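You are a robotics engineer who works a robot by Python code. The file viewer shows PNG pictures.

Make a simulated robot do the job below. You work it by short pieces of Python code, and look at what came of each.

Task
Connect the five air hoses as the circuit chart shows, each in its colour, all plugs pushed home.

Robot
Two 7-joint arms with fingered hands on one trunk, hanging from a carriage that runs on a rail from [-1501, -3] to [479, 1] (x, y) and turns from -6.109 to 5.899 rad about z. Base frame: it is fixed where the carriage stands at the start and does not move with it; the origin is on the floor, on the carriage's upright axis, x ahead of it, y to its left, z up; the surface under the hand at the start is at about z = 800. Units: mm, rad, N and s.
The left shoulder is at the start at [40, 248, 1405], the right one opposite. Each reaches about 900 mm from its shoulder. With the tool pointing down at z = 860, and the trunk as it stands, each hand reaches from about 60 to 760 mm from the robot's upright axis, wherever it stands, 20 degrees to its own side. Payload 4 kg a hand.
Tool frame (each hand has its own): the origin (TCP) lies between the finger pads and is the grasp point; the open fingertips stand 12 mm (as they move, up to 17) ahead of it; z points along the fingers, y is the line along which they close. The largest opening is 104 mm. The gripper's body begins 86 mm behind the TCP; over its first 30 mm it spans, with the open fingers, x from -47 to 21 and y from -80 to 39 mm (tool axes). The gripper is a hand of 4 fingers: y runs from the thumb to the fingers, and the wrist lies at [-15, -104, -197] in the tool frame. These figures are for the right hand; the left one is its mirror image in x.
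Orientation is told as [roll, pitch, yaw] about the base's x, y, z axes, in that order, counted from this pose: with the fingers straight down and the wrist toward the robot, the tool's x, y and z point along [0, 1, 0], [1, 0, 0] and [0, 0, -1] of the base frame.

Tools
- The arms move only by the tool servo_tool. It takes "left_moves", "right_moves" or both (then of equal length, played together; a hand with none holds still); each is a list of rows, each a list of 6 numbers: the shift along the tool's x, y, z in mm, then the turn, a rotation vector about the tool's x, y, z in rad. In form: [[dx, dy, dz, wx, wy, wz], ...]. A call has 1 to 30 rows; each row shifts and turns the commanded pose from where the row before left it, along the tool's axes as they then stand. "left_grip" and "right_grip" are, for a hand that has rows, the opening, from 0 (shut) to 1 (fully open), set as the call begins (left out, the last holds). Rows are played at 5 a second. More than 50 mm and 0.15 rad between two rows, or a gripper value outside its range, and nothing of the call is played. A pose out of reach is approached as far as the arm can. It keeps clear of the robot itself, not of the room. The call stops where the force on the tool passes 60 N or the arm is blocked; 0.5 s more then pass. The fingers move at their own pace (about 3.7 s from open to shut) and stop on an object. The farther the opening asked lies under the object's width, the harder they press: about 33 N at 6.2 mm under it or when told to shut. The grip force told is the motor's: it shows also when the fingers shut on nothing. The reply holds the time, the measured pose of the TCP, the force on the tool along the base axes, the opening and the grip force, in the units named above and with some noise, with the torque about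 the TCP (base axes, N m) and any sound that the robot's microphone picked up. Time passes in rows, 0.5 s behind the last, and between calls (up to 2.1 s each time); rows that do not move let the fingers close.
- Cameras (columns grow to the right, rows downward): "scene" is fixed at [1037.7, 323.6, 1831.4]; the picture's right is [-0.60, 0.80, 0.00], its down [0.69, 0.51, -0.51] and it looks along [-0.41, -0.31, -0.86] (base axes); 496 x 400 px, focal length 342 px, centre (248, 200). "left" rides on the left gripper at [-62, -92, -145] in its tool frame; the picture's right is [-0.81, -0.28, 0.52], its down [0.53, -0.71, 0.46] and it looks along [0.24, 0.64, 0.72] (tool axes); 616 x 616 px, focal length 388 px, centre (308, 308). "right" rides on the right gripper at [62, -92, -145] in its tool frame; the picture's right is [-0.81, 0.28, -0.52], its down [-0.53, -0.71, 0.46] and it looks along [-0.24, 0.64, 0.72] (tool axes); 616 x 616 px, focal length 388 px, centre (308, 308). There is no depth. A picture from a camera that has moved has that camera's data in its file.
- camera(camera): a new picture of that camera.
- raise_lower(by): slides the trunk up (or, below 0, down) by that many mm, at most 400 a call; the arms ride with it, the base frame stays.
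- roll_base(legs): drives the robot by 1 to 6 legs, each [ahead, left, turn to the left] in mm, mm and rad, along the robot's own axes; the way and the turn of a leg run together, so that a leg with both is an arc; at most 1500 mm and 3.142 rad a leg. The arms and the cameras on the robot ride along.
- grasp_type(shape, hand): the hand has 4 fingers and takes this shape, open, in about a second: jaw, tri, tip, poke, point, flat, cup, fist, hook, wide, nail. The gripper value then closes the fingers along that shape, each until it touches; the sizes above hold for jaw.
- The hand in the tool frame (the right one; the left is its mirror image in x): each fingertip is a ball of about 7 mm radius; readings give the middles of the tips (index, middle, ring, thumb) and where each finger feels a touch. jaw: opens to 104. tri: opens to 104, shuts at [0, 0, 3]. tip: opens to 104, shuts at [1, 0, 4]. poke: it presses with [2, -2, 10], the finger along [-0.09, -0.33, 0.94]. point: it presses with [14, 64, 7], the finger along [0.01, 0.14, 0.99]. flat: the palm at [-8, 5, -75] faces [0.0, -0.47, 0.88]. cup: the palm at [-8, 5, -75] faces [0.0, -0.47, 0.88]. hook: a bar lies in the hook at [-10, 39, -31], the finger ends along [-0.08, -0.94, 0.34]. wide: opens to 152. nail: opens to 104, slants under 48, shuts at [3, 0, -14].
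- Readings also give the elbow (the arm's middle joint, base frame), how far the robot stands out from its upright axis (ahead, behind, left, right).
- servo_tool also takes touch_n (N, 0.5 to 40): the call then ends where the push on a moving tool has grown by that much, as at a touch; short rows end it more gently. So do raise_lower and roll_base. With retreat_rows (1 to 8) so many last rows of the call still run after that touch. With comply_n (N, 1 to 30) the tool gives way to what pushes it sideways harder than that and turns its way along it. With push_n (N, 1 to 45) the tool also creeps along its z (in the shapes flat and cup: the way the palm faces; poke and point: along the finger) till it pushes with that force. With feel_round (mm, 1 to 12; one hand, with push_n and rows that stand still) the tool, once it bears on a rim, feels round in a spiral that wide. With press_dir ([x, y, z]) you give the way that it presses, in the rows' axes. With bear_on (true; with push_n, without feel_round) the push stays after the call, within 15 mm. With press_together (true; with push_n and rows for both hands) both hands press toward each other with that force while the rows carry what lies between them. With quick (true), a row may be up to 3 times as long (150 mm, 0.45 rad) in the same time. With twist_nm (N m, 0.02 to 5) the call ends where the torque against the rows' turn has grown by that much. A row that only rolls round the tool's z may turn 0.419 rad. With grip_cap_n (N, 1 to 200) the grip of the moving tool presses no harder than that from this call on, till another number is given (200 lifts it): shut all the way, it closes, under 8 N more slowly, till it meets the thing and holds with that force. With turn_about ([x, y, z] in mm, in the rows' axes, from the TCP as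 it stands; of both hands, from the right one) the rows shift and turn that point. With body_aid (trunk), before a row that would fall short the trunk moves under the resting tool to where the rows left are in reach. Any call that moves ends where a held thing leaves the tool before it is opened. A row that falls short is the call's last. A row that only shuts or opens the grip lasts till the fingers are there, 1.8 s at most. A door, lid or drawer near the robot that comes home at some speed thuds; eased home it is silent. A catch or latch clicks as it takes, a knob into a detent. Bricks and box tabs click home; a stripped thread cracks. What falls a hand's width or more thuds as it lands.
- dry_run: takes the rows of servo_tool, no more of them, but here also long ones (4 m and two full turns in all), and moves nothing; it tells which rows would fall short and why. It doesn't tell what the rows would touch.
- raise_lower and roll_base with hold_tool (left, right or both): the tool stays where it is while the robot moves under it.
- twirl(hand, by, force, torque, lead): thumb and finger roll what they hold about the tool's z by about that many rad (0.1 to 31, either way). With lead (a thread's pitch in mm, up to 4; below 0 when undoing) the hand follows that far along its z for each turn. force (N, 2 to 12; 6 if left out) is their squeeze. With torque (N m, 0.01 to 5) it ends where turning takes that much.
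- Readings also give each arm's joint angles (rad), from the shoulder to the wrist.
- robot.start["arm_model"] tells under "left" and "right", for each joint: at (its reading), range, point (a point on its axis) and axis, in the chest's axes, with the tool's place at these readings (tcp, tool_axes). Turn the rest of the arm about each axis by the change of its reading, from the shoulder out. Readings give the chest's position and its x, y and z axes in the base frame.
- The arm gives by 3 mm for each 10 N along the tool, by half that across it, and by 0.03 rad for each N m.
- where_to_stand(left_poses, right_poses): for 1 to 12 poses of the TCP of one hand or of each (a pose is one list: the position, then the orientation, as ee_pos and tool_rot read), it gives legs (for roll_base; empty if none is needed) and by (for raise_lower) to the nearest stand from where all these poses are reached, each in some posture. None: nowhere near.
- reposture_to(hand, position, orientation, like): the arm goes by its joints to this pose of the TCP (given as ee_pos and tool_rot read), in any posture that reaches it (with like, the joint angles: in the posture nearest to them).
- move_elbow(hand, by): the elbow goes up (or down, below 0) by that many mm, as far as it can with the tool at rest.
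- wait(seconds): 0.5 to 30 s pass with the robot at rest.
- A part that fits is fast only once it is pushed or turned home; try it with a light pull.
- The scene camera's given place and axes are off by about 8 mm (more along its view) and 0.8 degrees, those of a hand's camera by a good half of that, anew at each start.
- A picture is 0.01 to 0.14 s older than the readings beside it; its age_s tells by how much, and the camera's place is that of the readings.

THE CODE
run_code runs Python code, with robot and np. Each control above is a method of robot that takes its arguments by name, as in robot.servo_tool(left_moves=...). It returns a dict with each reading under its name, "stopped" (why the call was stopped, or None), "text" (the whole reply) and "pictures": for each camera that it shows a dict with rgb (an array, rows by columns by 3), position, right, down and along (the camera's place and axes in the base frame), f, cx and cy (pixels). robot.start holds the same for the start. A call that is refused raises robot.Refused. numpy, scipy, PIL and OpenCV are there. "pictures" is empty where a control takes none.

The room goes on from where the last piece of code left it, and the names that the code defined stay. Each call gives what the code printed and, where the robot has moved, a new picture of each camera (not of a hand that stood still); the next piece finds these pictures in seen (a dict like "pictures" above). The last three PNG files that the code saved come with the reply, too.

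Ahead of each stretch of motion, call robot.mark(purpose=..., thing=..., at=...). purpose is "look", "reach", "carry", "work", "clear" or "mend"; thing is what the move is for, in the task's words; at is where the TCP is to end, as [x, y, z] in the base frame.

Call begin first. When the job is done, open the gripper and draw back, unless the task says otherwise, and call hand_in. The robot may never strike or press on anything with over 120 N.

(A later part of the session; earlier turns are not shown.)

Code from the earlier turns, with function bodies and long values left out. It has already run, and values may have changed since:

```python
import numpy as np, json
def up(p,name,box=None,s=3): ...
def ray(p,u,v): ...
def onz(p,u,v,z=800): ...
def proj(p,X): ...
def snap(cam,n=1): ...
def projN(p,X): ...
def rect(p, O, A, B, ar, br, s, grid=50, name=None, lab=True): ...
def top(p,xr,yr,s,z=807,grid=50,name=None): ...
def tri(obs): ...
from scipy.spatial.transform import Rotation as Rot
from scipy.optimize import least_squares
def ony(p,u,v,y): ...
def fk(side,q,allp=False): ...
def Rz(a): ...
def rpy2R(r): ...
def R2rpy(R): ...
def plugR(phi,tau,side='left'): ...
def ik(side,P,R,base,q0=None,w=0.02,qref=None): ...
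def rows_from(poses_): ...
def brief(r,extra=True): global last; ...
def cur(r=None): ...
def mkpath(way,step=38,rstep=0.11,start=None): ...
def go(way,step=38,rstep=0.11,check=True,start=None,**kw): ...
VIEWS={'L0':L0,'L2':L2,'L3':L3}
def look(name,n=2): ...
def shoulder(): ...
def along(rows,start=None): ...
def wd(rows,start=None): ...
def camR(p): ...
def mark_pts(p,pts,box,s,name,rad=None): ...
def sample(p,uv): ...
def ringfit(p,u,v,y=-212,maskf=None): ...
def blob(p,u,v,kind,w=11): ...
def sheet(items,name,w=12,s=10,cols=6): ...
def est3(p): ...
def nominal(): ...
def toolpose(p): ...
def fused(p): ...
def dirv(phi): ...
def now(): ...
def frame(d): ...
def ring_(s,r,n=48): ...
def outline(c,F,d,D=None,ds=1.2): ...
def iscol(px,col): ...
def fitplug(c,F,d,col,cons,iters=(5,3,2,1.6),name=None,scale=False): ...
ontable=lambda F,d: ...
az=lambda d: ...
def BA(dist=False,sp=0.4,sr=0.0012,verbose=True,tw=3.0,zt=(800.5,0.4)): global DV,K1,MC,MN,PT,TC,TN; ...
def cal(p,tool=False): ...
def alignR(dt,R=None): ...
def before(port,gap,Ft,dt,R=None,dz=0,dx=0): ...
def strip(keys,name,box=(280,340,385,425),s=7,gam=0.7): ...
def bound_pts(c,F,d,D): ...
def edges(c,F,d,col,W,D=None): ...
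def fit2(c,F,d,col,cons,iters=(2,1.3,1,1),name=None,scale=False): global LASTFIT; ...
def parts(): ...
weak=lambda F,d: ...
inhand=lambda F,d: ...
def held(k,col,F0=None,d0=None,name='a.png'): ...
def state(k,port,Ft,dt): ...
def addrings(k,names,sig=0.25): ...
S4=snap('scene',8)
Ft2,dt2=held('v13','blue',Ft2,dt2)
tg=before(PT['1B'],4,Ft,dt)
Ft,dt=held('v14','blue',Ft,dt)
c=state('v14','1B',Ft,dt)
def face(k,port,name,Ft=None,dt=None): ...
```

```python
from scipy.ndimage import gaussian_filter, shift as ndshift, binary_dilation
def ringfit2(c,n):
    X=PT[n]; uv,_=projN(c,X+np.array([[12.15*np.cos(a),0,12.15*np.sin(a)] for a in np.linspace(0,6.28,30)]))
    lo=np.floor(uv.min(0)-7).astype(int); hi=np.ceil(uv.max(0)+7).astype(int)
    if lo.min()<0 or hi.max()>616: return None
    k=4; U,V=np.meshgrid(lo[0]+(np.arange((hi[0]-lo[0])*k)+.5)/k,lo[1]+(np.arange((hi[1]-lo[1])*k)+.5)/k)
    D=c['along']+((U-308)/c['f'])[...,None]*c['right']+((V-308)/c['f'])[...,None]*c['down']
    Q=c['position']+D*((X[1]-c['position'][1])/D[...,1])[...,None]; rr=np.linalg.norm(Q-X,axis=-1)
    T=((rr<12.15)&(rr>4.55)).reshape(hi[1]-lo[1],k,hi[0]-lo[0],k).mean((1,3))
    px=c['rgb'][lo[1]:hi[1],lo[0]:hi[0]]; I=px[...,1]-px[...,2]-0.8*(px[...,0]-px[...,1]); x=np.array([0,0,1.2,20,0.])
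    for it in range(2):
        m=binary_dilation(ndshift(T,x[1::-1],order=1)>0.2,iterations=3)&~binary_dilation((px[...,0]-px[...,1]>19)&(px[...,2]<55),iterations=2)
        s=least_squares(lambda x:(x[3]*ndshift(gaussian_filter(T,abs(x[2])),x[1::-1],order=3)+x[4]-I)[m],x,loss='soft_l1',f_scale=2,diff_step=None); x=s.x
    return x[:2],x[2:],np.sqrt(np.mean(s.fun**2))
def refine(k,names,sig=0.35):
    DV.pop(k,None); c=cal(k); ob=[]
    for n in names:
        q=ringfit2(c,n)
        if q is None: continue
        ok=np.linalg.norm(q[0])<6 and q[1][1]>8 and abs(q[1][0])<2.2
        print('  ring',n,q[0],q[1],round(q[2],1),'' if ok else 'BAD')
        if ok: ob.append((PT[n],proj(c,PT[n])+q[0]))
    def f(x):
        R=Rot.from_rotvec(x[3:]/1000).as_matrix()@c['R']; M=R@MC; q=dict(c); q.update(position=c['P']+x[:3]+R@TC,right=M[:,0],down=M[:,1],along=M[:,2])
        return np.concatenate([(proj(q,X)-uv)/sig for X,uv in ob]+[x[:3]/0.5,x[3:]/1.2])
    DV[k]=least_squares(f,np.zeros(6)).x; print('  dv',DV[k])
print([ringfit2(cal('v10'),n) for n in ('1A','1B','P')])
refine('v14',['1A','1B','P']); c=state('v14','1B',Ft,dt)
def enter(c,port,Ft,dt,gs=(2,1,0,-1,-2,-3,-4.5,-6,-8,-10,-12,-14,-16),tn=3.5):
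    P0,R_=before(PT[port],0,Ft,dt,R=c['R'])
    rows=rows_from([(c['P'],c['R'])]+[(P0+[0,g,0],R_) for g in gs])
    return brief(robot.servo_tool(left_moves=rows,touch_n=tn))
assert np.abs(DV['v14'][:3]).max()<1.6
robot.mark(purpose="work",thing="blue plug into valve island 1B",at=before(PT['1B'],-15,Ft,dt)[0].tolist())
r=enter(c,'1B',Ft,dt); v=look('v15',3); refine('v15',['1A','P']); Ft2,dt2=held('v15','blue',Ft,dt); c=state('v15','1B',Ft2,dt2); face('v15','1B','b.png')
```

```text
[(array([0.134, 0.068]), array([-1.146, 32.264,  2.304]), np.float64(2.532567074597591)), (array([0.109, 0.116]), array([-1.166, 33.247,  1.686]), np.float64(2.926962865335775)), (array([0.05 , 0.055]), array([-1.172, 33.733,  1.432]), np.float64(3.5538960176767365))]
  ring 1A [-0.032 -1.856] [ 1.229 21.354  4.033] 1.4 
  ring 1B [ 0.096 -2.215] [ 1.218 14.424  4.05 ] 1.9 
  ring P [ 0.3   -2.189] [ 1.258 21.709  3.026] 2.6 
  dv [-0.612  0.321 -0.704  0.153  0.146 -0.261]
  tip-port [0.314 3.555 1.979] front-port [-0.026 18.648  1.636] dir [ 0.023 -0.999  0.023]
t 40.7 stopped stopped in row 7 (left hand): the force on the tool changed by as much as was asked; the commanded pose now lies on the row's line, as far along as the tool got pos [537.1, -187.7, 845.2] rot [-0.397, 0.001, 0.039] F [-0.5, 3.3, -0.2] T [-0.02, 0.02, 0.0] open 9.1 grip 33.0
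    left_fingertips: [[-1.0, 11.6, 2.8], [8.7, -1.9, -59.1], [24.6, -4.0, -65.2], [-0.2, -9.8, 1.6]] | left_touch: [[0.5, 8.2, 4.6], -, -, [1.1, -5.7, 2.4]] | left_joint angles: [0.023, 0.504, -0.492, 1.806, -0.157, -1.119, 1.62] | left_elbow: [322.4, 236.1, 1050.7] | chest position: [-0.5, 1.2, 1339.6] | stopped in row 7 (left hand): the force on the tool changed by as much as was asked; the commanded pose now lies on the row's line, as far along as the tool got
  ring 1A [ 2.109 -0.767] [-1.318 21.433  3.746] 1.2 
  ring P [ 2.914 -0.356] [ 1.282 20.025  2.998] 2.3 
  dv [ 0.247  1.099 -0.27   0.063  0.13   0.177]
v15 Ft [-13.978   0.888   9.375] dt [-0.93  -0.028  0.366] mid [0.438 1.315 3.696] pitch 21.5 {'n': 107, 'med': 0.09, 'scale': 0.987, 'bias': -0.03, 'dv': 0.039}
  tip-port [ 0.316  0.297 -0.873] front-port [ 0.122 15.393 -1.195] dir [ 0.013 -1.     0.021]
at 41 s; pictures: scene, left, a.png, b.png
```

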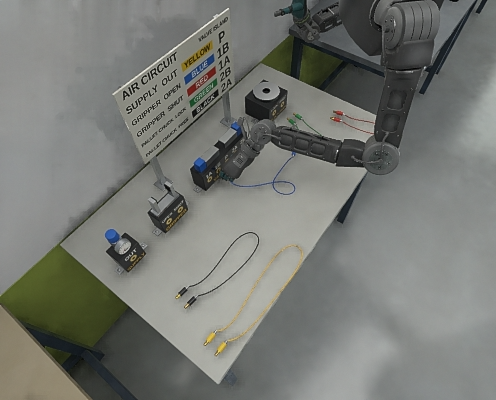

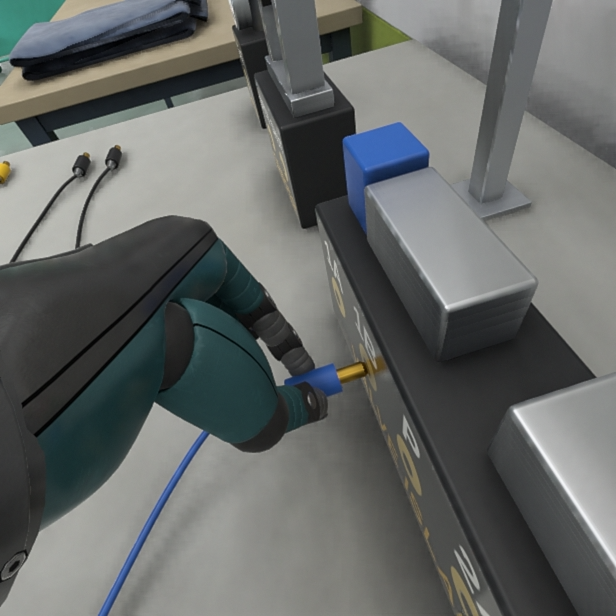

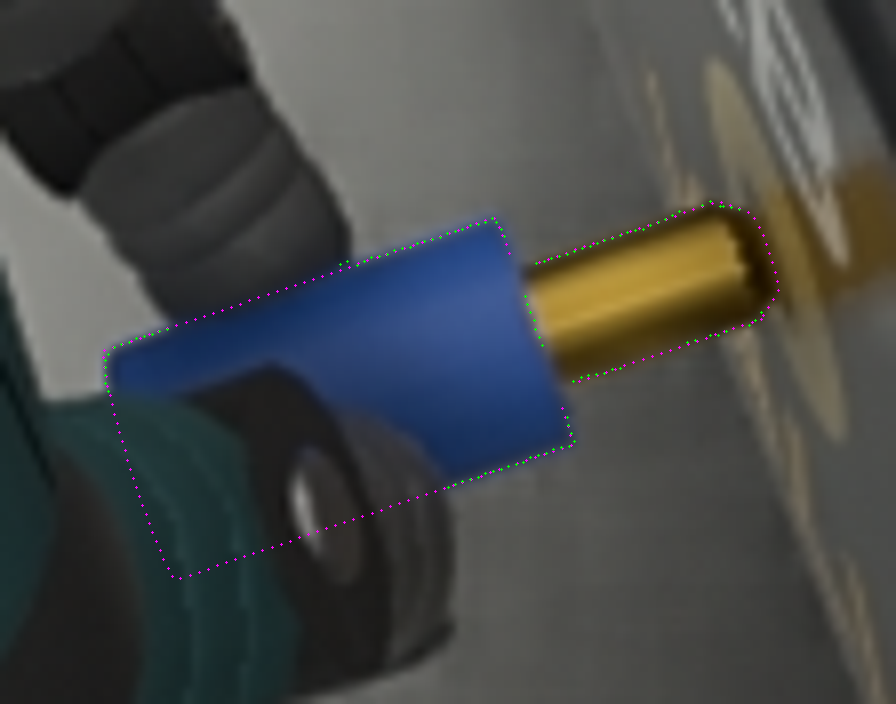

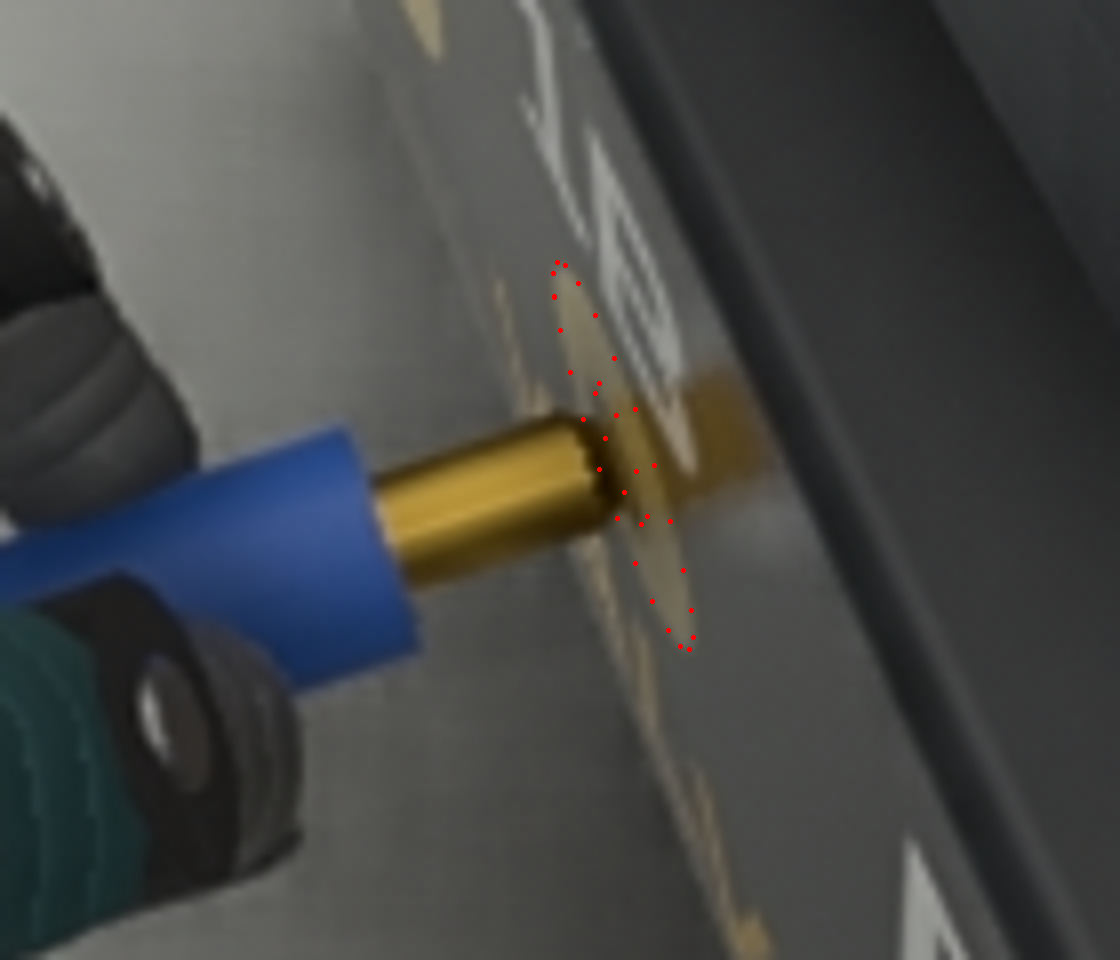

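```python
pd=(c['R'].T@[0,-1.,0]).tolist()
robot.mark(purpose="work",thing="blue plug into valve island 1B",at=before(PT['1B'],-15,Ft,dt)[0].tolist())
r=brief(robot.servo_tool(left_moves=[[0]*6]*3,push_n=14,press_dir=pd,feel_round=4))
v=look('v16',3); c=state('v16','1B',Ft,dt); up(v,'a.png',(260,310,420,450),6)
```

```text
t 50.2 stopped stopped in row 3 (left hand): it sank and bears again, or is held from two sides; the commanded pose is now the measured one pos [537.8, -196.1, 849.7] rot [-0.391, 0.003, 0.035] F [-0.5, 5.4, 1.6] T [0.04, 0.03, -0.01] open 9.6 grip 32.8
    left_mean force: [-0.18, 4.53, 0.52] | left_fingertips: [[-1.0, 10.0, 2.7], [8.7, -1.9, -59.1], [24.6, -3.4, -66.1], [0.4, -10.6, 3.1]] | left_touch: [[-0.5, 6.0, 3.7], -, -, [0.0, -6.3, 4.1]] | left_joint angles: [0.042, 0.475, -0.49, 1.794, -0.162, -1.134, 1.593] | left_elbow: [322.9, 221.0, 1047.5] | the left tool went since the first touch: [-0.6, -10.1, 3.7] | chest position: [-0.9, 1.7, 1340.1] | stopped in row 3 (left hand): it sank and bears again, or is held from two sides; the commanded pose is now the measured one
  tip-port [  0.226 -10.264   3.81 ] front-port [-0.042  4.831  3.567] dir [ 0.018 -1.     0.016]
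at 50 s; pictures: scene, left, a.png
```

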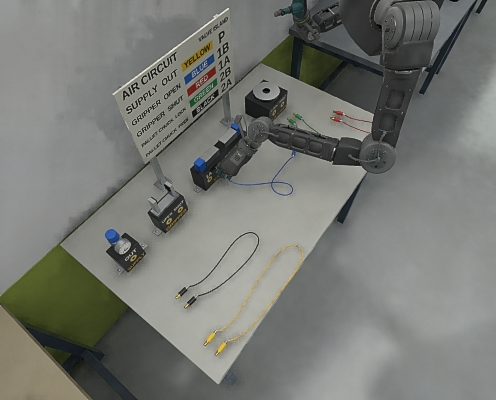

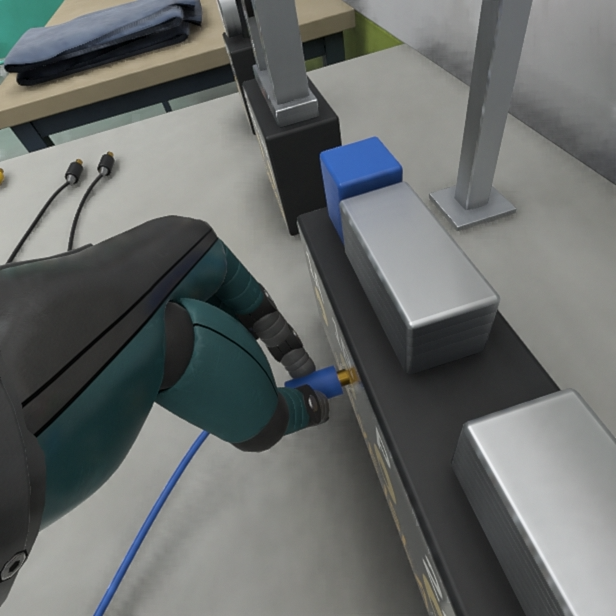

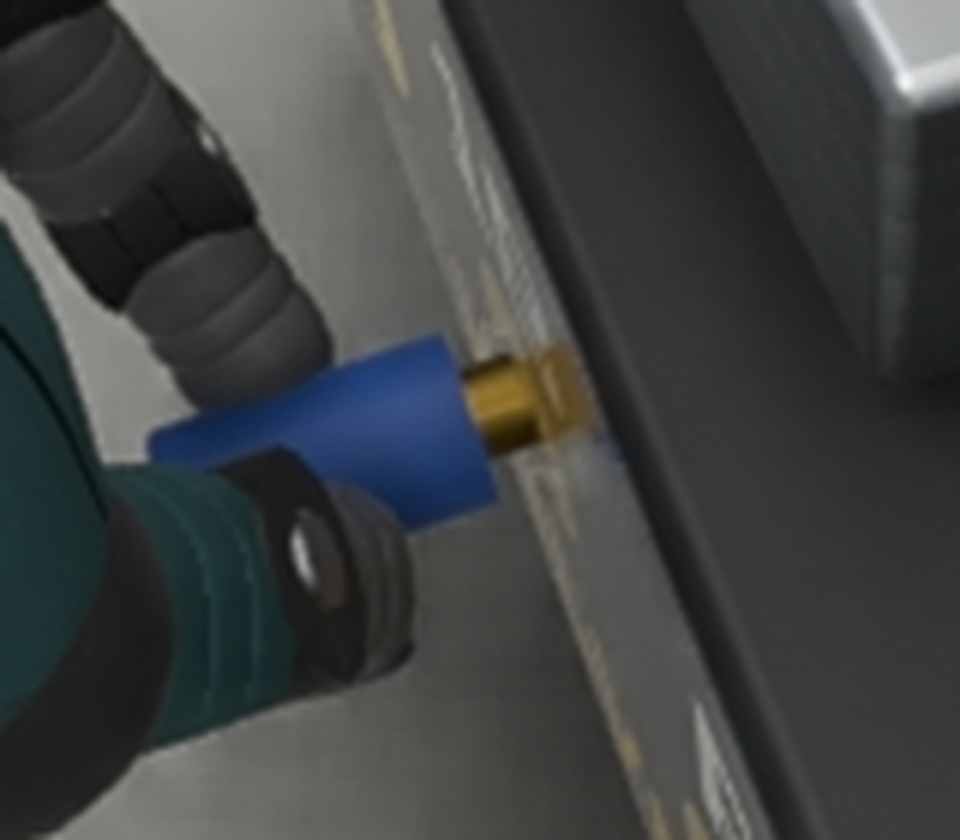

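```python
refine('v16',['1A','P']); Ft2,dt2=held('v16','blue',Ft,dt); c=state('v16','1B',Ft2,dt2); face('v16','1B','b.png')
print(r['text'])
strip(['v9','v14','v15','v16'],'c.png')
```

```text
ring 1A [-0.418 -1.806] [ 1.131 15.733  4.703] 0.9 
  ring P [-0.238 -1.097] [ 1.21  14.816  3.775] 1.8 
  dv [-0.285  0.018 -0.841  0.105  0.422  0.065]
v16 Ft [-13.153   0.907  11.342] dt [-0.932 -0.026  0.362] mid [1.29  1.313 5.73 ] pitch 21.2 {'n': 90, 'med': 0.08, 'scale': 0.995, 'bias': 0.07, 'dv': 0.035}
  tip-port [-0.336 -9.887  0.936] front-port [-0.474  5.209  0.614] dir [ 0.009 -1.     0.021]
t: 50.2
left_ee_pos: [537.8, -196.1, 849.7]
left_tool_rot: [-0.391, 0.003, 0.035]
left_contact_force: [-0.5, 5.4, 1.6]
left_mean force: [-0.18, 4.53, 0.52]
left_wrist_torque: [0.04, 0.03, -0.01]
left_opening: 9.6
left_grasp_force: 32.8
left_shape: tip
left_fingertips: [[-1.0, 10.0, 2.7], [8.7, -1.9, -59.1], [24.6, -3.4, -66.1], [0.4, -10.6, 3.1]]
left_touch: [[-0.5, 6.0, 3.7], -, -, [0.0, -6.3, 4.1]]
left_joint angles: [0.042, 0.475, -0.49, 1.794, -0.162, -1.134, 1.593]
left_elbow: [322.9, 221.0, 1047.5]
right_ee_pos: [52.7, -301.4, 1216.4]
right_tool_rot: [2.868, -1.147, 3.105]
right_contact_force: [-0.2, 0.7, -0.9]
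right_mean force: [-0.02, 0.02, -0.01]
right_wrist_torque: [0.01, 0.01, 0.02]
right_opening: 103.8
right_grasp_force: 0.1
right_shape: jaw
right_fingertips: [[5.8, 57.5, 3.6], [-10.8, 59.3, 3.8], [-27.9, 58.8, 0.0], [-0.4, -59.2, 1.9]]
right_joint angles: [-0.993, 0.26, -0.099, 2.381, 0.045, 1.248, 0.243]
right_elbow: [-375.8, -97.2, 1143.2]
left joints allow a turn about the tool's z of: [6.283, -2.793]
the left tool went since the first touch: [-0.6, -10.1, 3.7]
trunk travel left (down, up): [-462.0, 301.0]
robot x, y, heading: [-2.3, 3.0, -0.761]
stands out: [553.0, 282.0, 463.0, 390.0]
chest position: [-0.9, 1.7, 1340.1]
chest axes: [[0.7251, -0.6886, -0.0005], [0.6886, 0.7251, 0.0006], [-0.0001, -0.0008, 1.0]]
stopped in row 3 (left hand): it sank and bears again, or is held from two sides; the commanded pose is now the measured one
at 50 s; pictures: a.png, b.png, c.png
```

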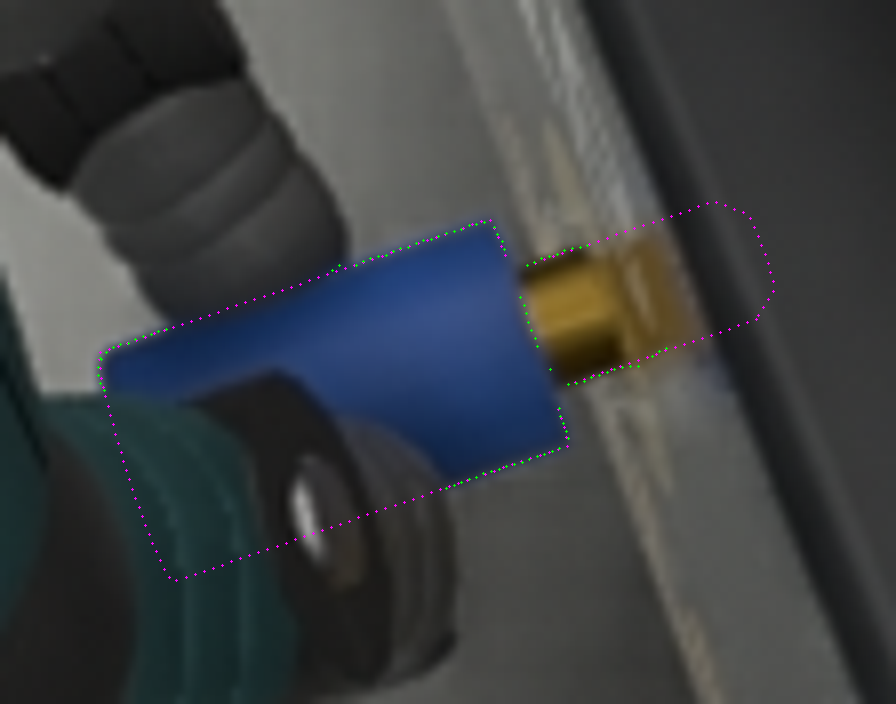

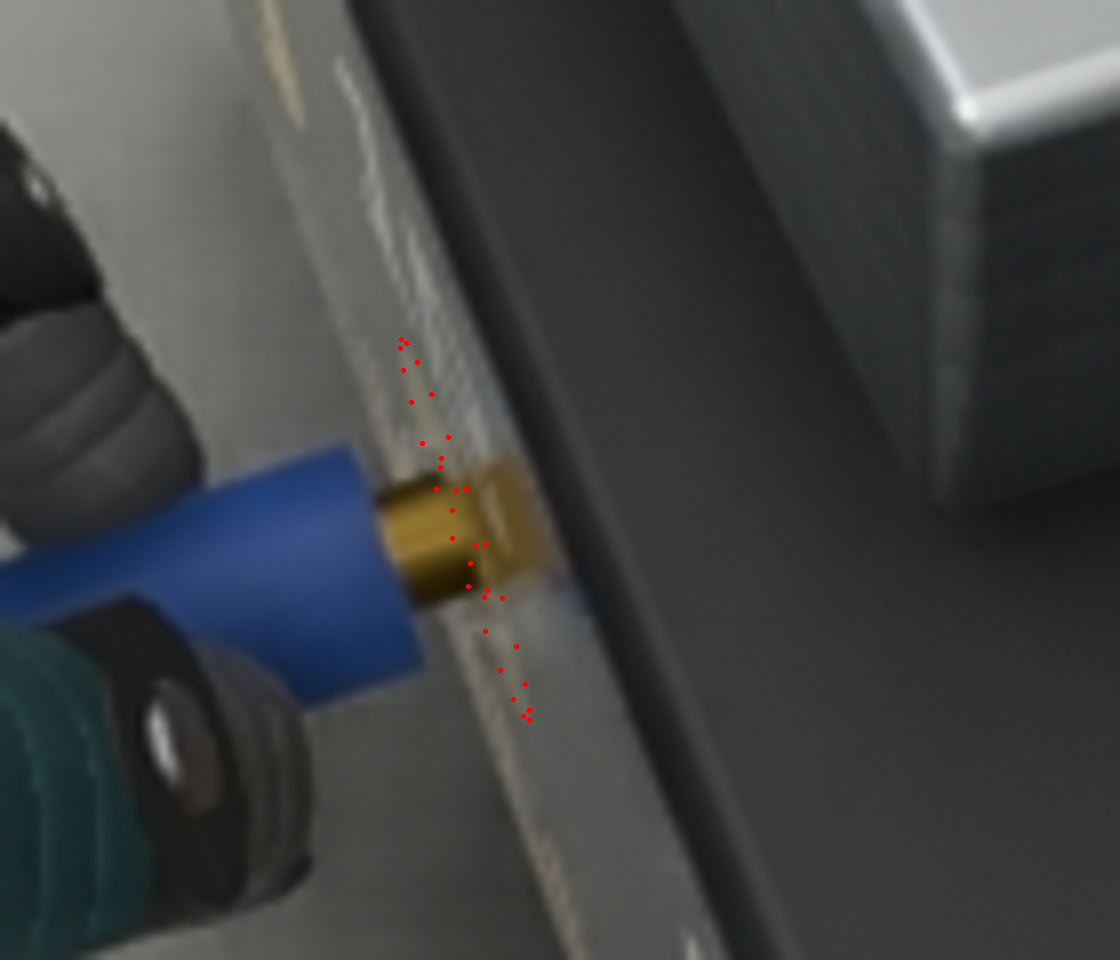

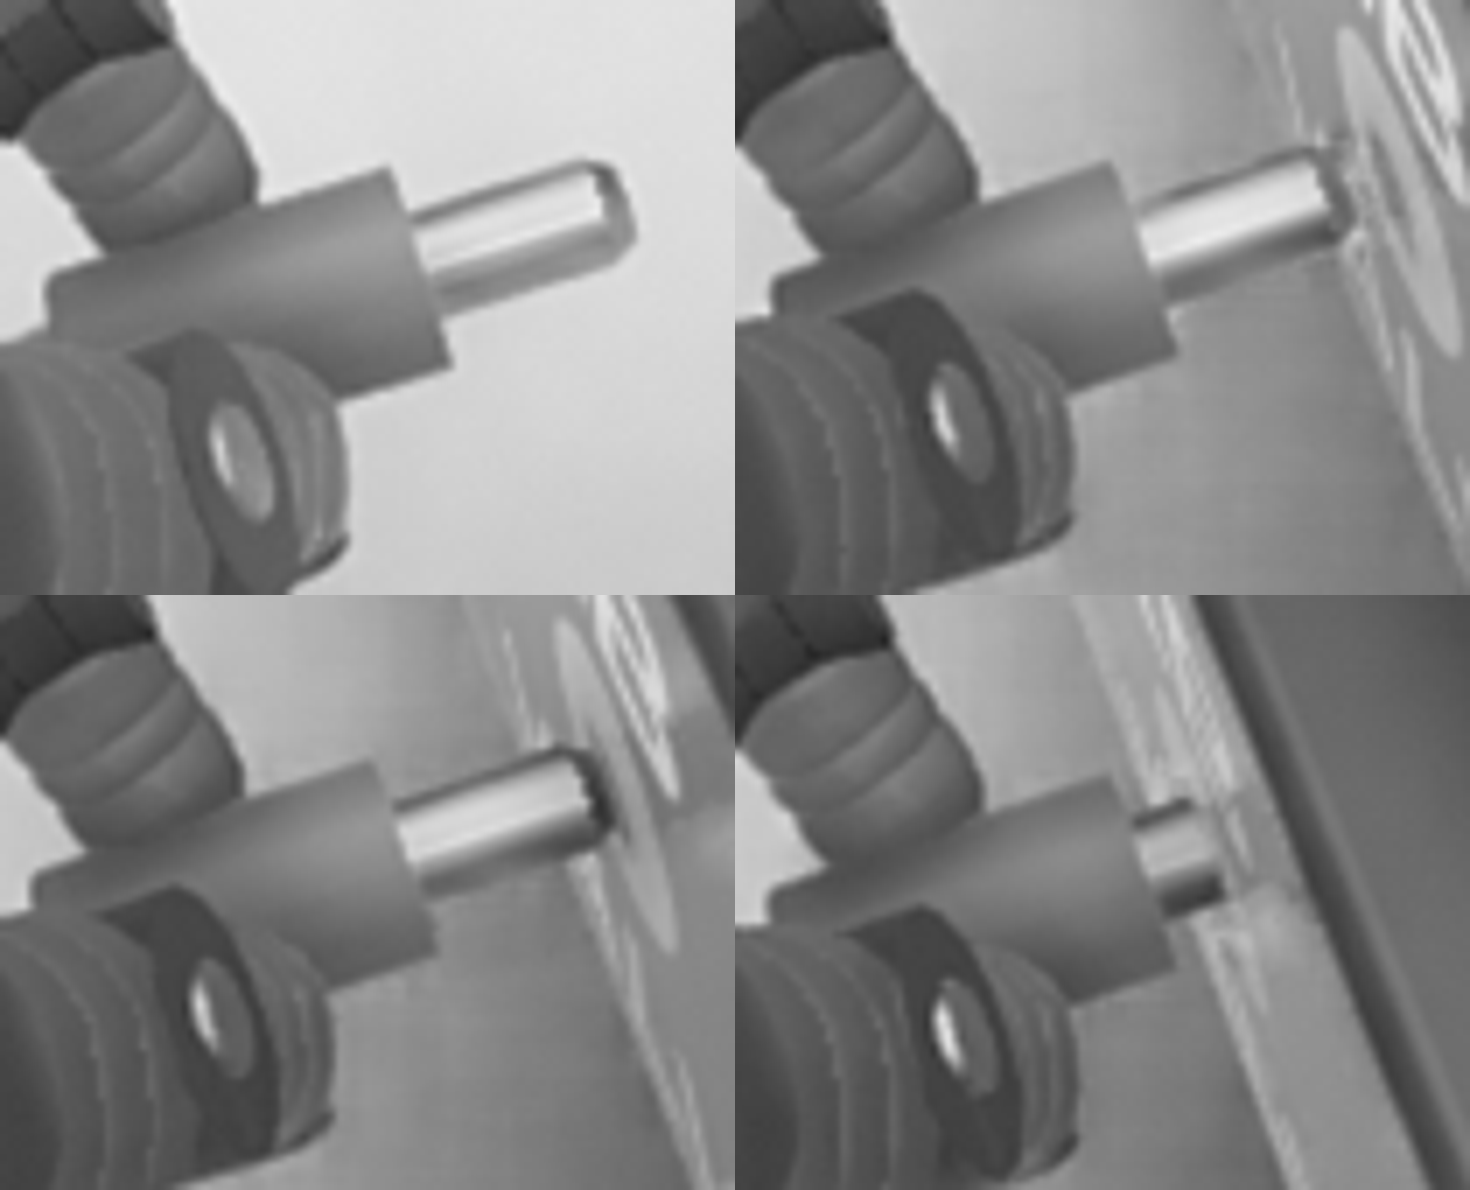

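```python
pd=(c['R'].T@[0,-1.,0])
robot.mark(purpose="work",thing="blue plug, pushed home in valve island 1B",at=before(PT['1B'],-15,Ft2,dt2)[0].tolist())
r=brief(robot.servo_tool(left_moves=[list(pd*1.0)+[0,0,0]]*11,touch_n=24))
v=look('v17',3); Ft3,dt3=held('v17','blue',Ft2,dt2); c=state('v17','1B',Ft3,dt3); up(v,'b.png',(260,310,420,450),6)
```

```text
t 52.8 stopped None pos [537.2, -200.7, 850.0] rot [-0.388, 0.003, 0.041] F [-1.7, 16.5, 6.1] T [0.05, 0.0, 0.14] open 9.8 grip 33.1
    left_fingertips: [[-0.3, 11.0, 3.1], [8.7, -1.9, -59.1], [24.6, -3.4, -66.1], [3.6, -9.8, 2.3]] | left_touch: [[-0.4, 6.8, 4.0], -, -, [3.4, -5.8, 3.5]] | left_joint angles: [0.059, 0.456, -0.494, 1.78, -0.169, -1.148, 1.588] | left_elbow: [323.6, 216.6, 1043.4] | chest position: [1.2, 1.5, 1339.6]
v17 Ft [-9.957  0.512  9.78 ] dt [-0.921 -0.053  0.386] mid [4.319 1.327 3.799] pitch 22.7 {'n': 81, 'med': 0.1, 'scale': 0.985, 'bias': 0.16, 'dv': 0.026}
  tip-port [ -0.108 -11.492   1.854] front-port [0.065 3.606 1.993] dir [-0.011 -1.    -0.009]
at 53 s; pictures: scene, left, a.png, b.png
```

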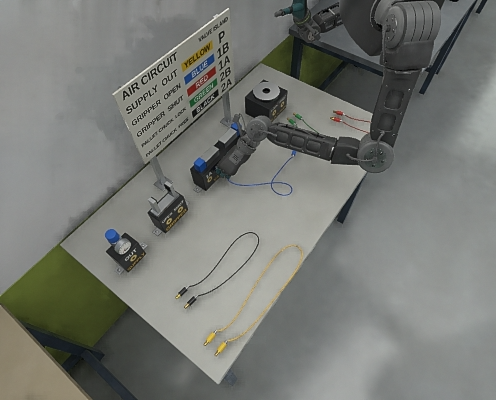

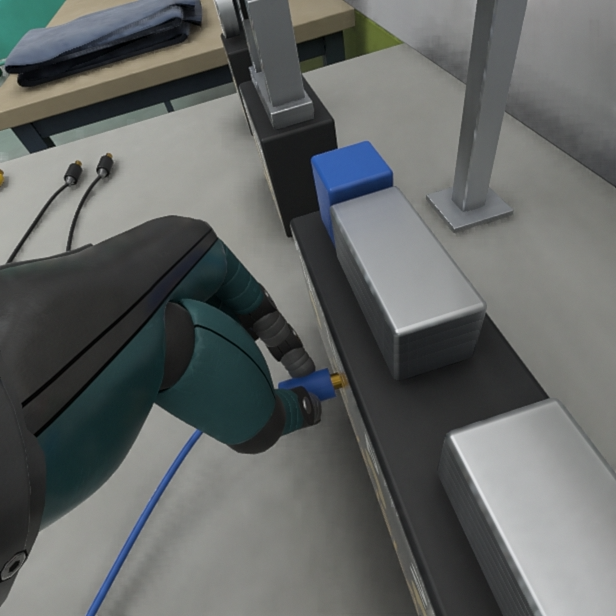

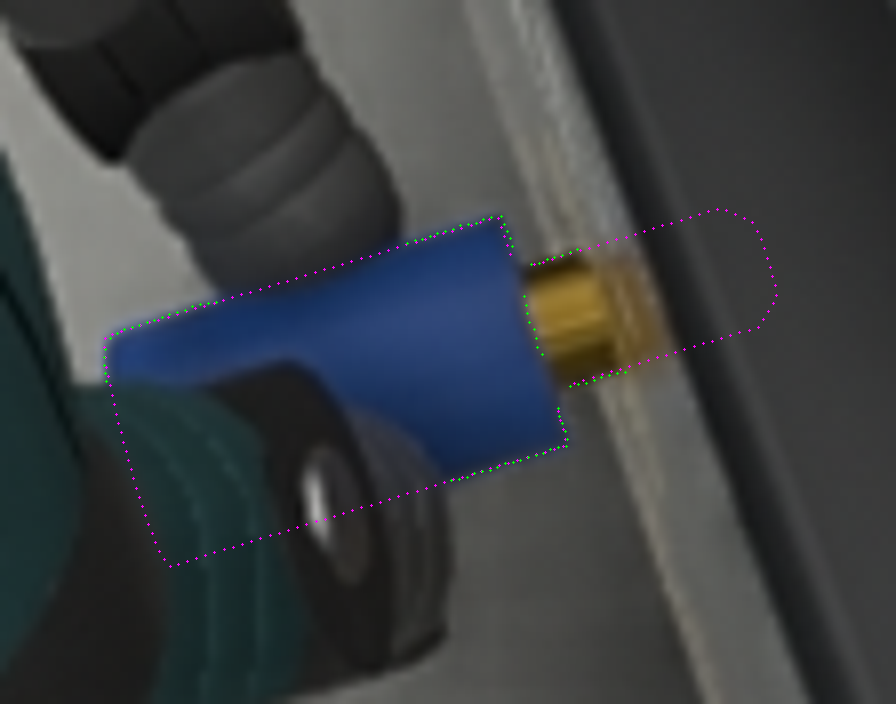

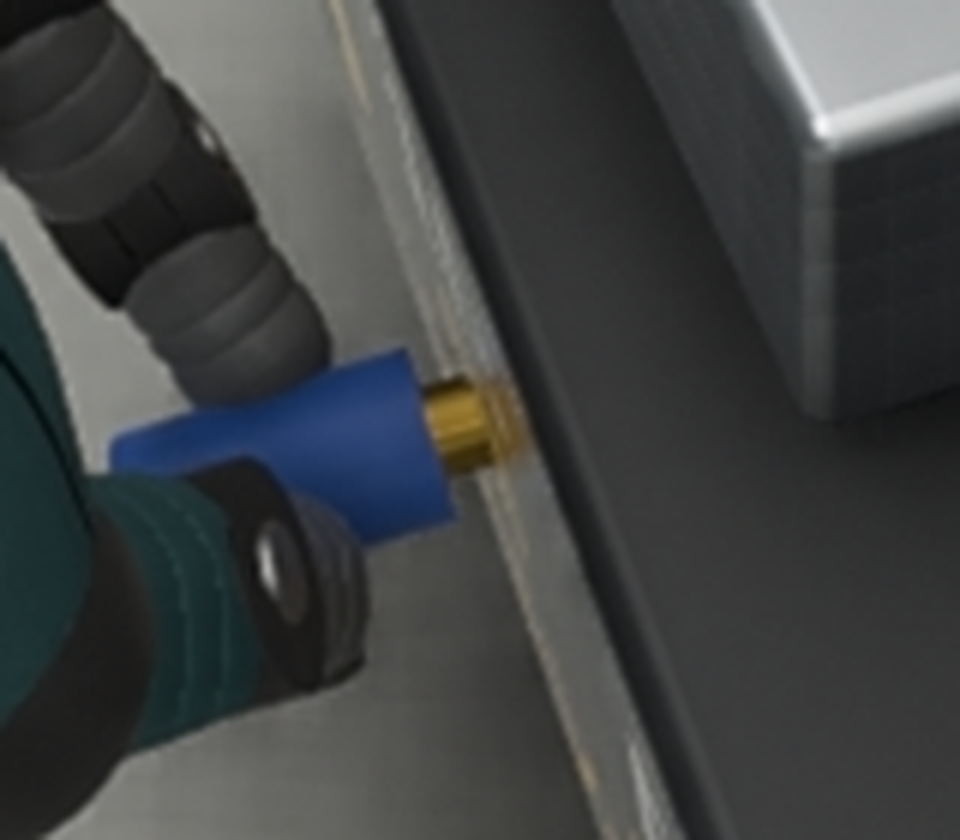

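```python
def shiftb(c,dv,n=1,still=3,**kw):
    t=c['R'].T@np.array(dv,float)/n
    return brief(robot.servo_tool(left_moves=[list(t)+[0,0,0]]*n+[[0]*6]*still,**kw))
r=shiftb(c,[-0.5,-3,2],n=3,touch_n=15)
v=look('v18',3); Ft3,dt3=held('v18','blue',Ft3,dt3); c=state('v18','1B',Ft3,dt3); up(v,'b.png',(260,310,420,450),6)
```

```text
t 54.1 stopped None pos [538.6, -205.7, 853.0] rot [-0.391, 0.002, 0.043] F [-2.2, 14.3, 5.7] T [0.03, 0.01, 0.19] open 9.6 grip 32.8
    left_mean force: [-2.49, 14.77, 6.57] | left_fingertips: [[-1.0, 8.8, 2.5], [8.7, -1.9, -59.1], [24.6, -3.4, -66.1], [6.3, -10.7, 1.0]] | left_touch: [[0.6, 5.9, 3.9], -, -, [6.9, -5.4, 3.1]] | left_joint angles: [0.068, 0.447, -0.496, 1.777, -0.173, -1.155, 1.588] | left_elbow: [322.8, 211.6, 1043.0] | chest position: [1.2, 1.4, 1339.6]
Traceback (most recent call last):
  File "code32", line 6, in held
    F,d,_=fitplug(c,F0,d0,col,lambda F,d: np.array([((F-15*d)[1]-Y0)/0.1,(d[1]+0.02)/0.002]),iters=(7,4,2.5))
          ~~~~~~~^^^^^^^^^^^^^^^^^^^^^^^^^^^^^^^^^^^^^^^^^^^^^^^^^^^^^^^^^^^^^^^^^^^^^^^^^^^^^^^^^^^^^^^^^^^^
  File "code22", line 48, in fitplug
    s=least_squares(ff,np.zeros(6),x_scale=[1,1,1,.05,.05,.05]); res=f(s.x)[:-1]*0.5; F,M2=st(s.x); d=M2[:,0]
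  File "code22", line 47, in ff
    r=f(x); r=np.sign(r)*np.sqrt(np.log1p(r**2)); F2,M2=st(x); return np.r_[r[:-1],f(x)[-1],cons(F2,M2[:,0])]
  File "code22", line 44, in f
    F2,M2=st(x); uv,_=projN(c,F2+(Lq*(1+x[5]))@M2.T)
                                 ~~~~~~~~~~~~~^~~~~
ValueError: matmul: Input operand 1 has a mismatch in its core dimension 0, with gufunc signature (n?,k),(k,m?)->(n?,m?) (size 3 is different from 0)
at 54 s; pictures: scene, left
```

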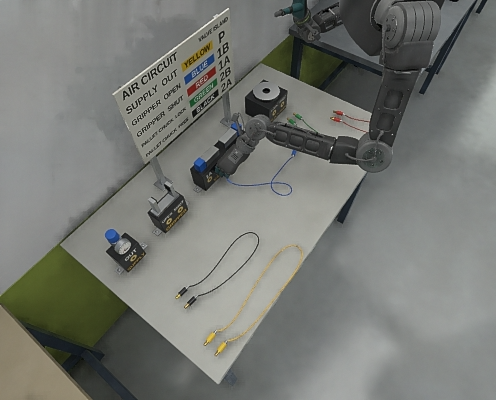

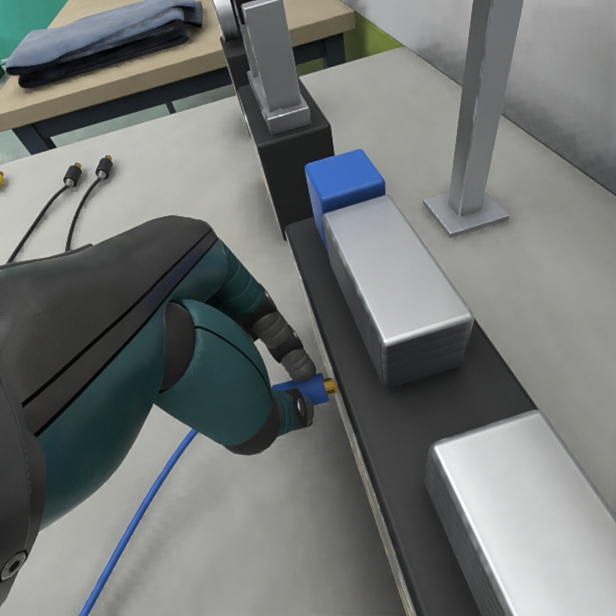

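```python
strip(['v15','v16','v17','v18'],'a.png',box=(265,345,370,430))
up(VIEWS['v18'],'b.png',(250,330,370,440),9)
```

```text
at 54 s; pictures: a.png, b.png
```

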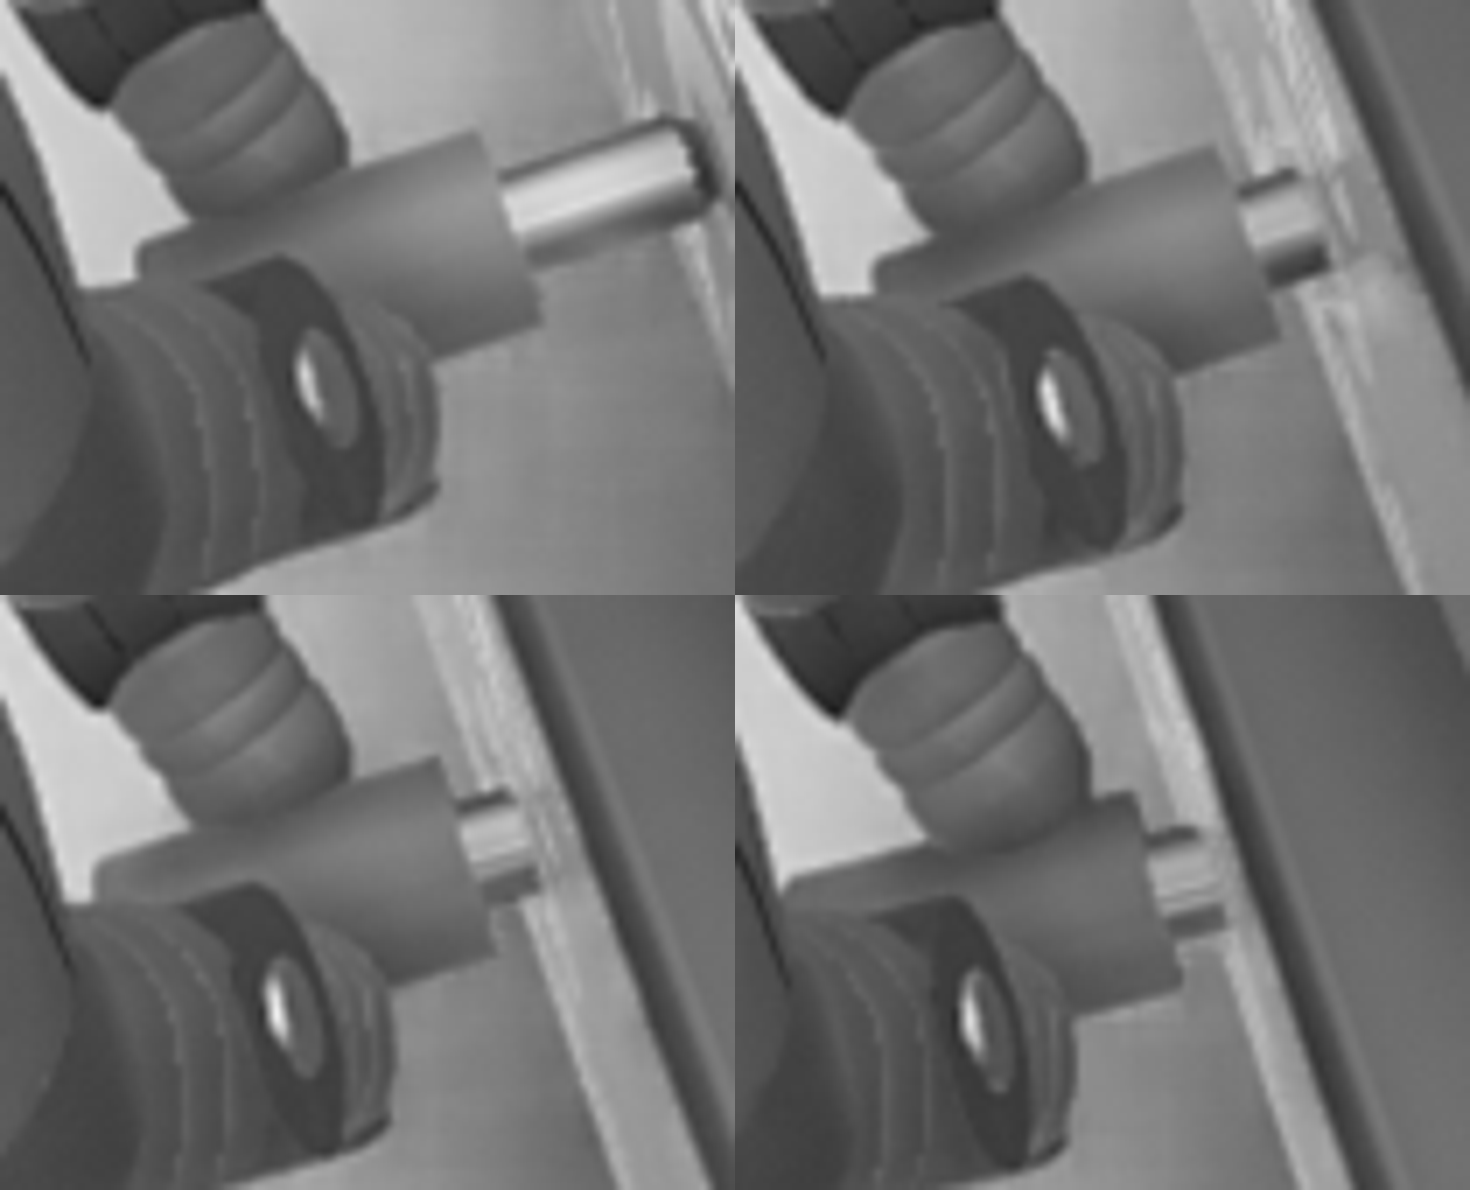

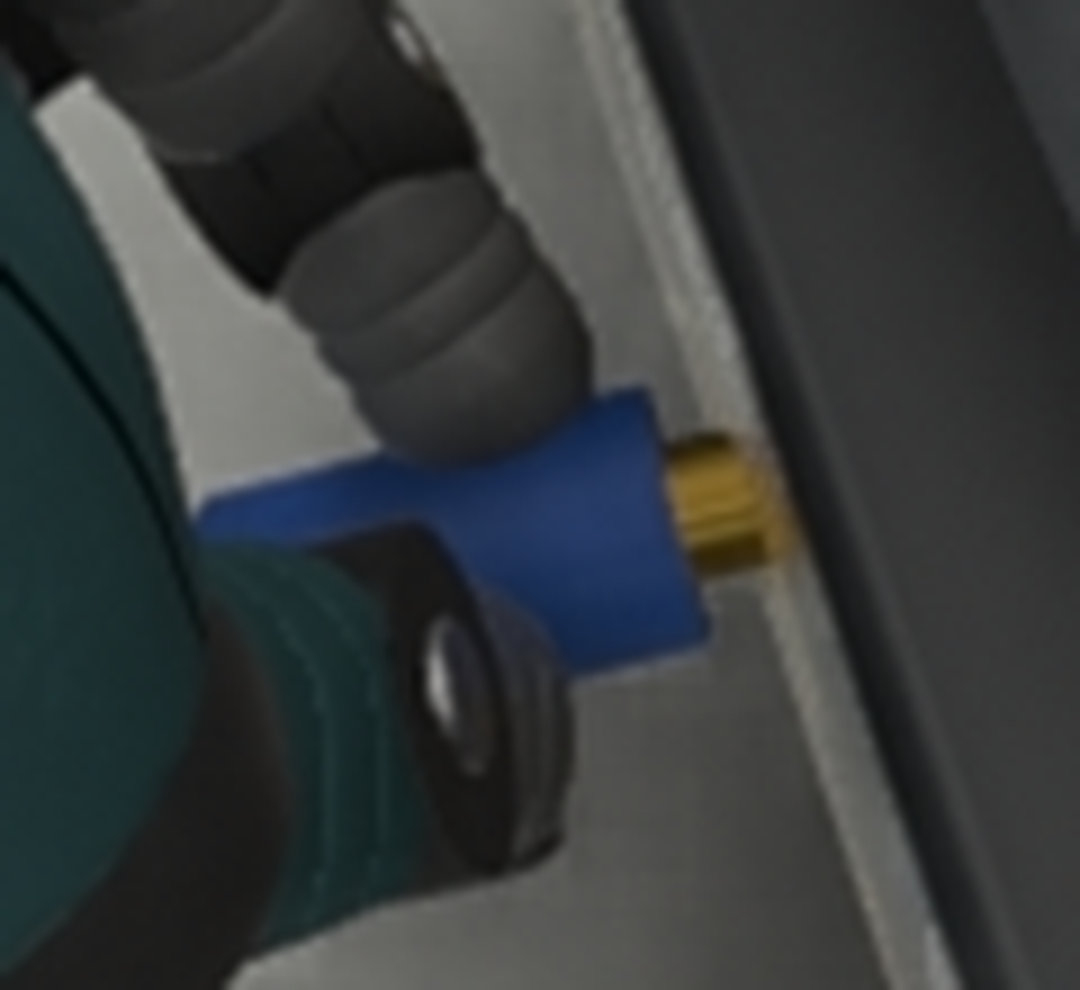

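```python
c=cal('v18')
robot.mark(purpose="work",thing="blue plug in valve island 1B, light pull",at=(c['P']+[0,9,-5]).tolist())
r=shiftb(c,[0,8,-4],n=4); v=look('v19',2)
r=shiftb(c,[0,5,-1.5],n=4,touch_n=8); v=look('v20',2)
strip(['v16','v18','v19','v20'],'a.png',box=(265,345,370,430))
```

```text
t 55.6 stopped None pos [537.8, -203.7, 852.5] rot [-0.4, 0.001, 0.039] F [-2.5, 6.8, 10.3] T [0.01, -0.01, 0.11] open 9.8 grip 32.9
    left_mean force: [-2.52, 7.0, 10.57] | left_fingertips: [[-1.0, 8.8, 2.5], [8.7, -1.9, -59.1], [24.6, -3.4, -66.1], [7.2, -10.7, 0.1]] | left_touch: [[0.4, 6.2, 4.0], -, -, [5.9, -5.9, 3.1]] | left_joint angles: [0.054, 0.456, -0.49, 1.784, -0.171, -1.138, 1.592] | left_elbow: [318.6, 217.8, 1043.2] | chest position: [-0.1, 0.4, 1340.8]
t 57.2 stopped None pos [538.4, -201.6, 851.6] rot [-0.409, -0.002, 0.037] F [-0.3, 0.2, 10.1] T [0.02, -0.03, 0.11] open 9.8 grip 33.1
    left_mean force: [-0.66, 0.01, 9.63] | left_fingertips: [[-2.6, 8.5, 2.3], [8.7, -1.9, -59.1], [24.6, -3.4, -66.1], [5.0, -9.9, 1.6]] | left_touch: [[-0.7, 6.7, 4.5], -, -, [5.0, -6.4, 1.7]] | left_joint angles: [0.044, 0.463, -0.485, 1.792, -0.171, -1.126, 1.593] | left_elbow: [318.0, 219.8, 1047.0] | chest position: [1.5, -1.1, 1339.8]
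at 57 s; pictures: scene, a.png
```

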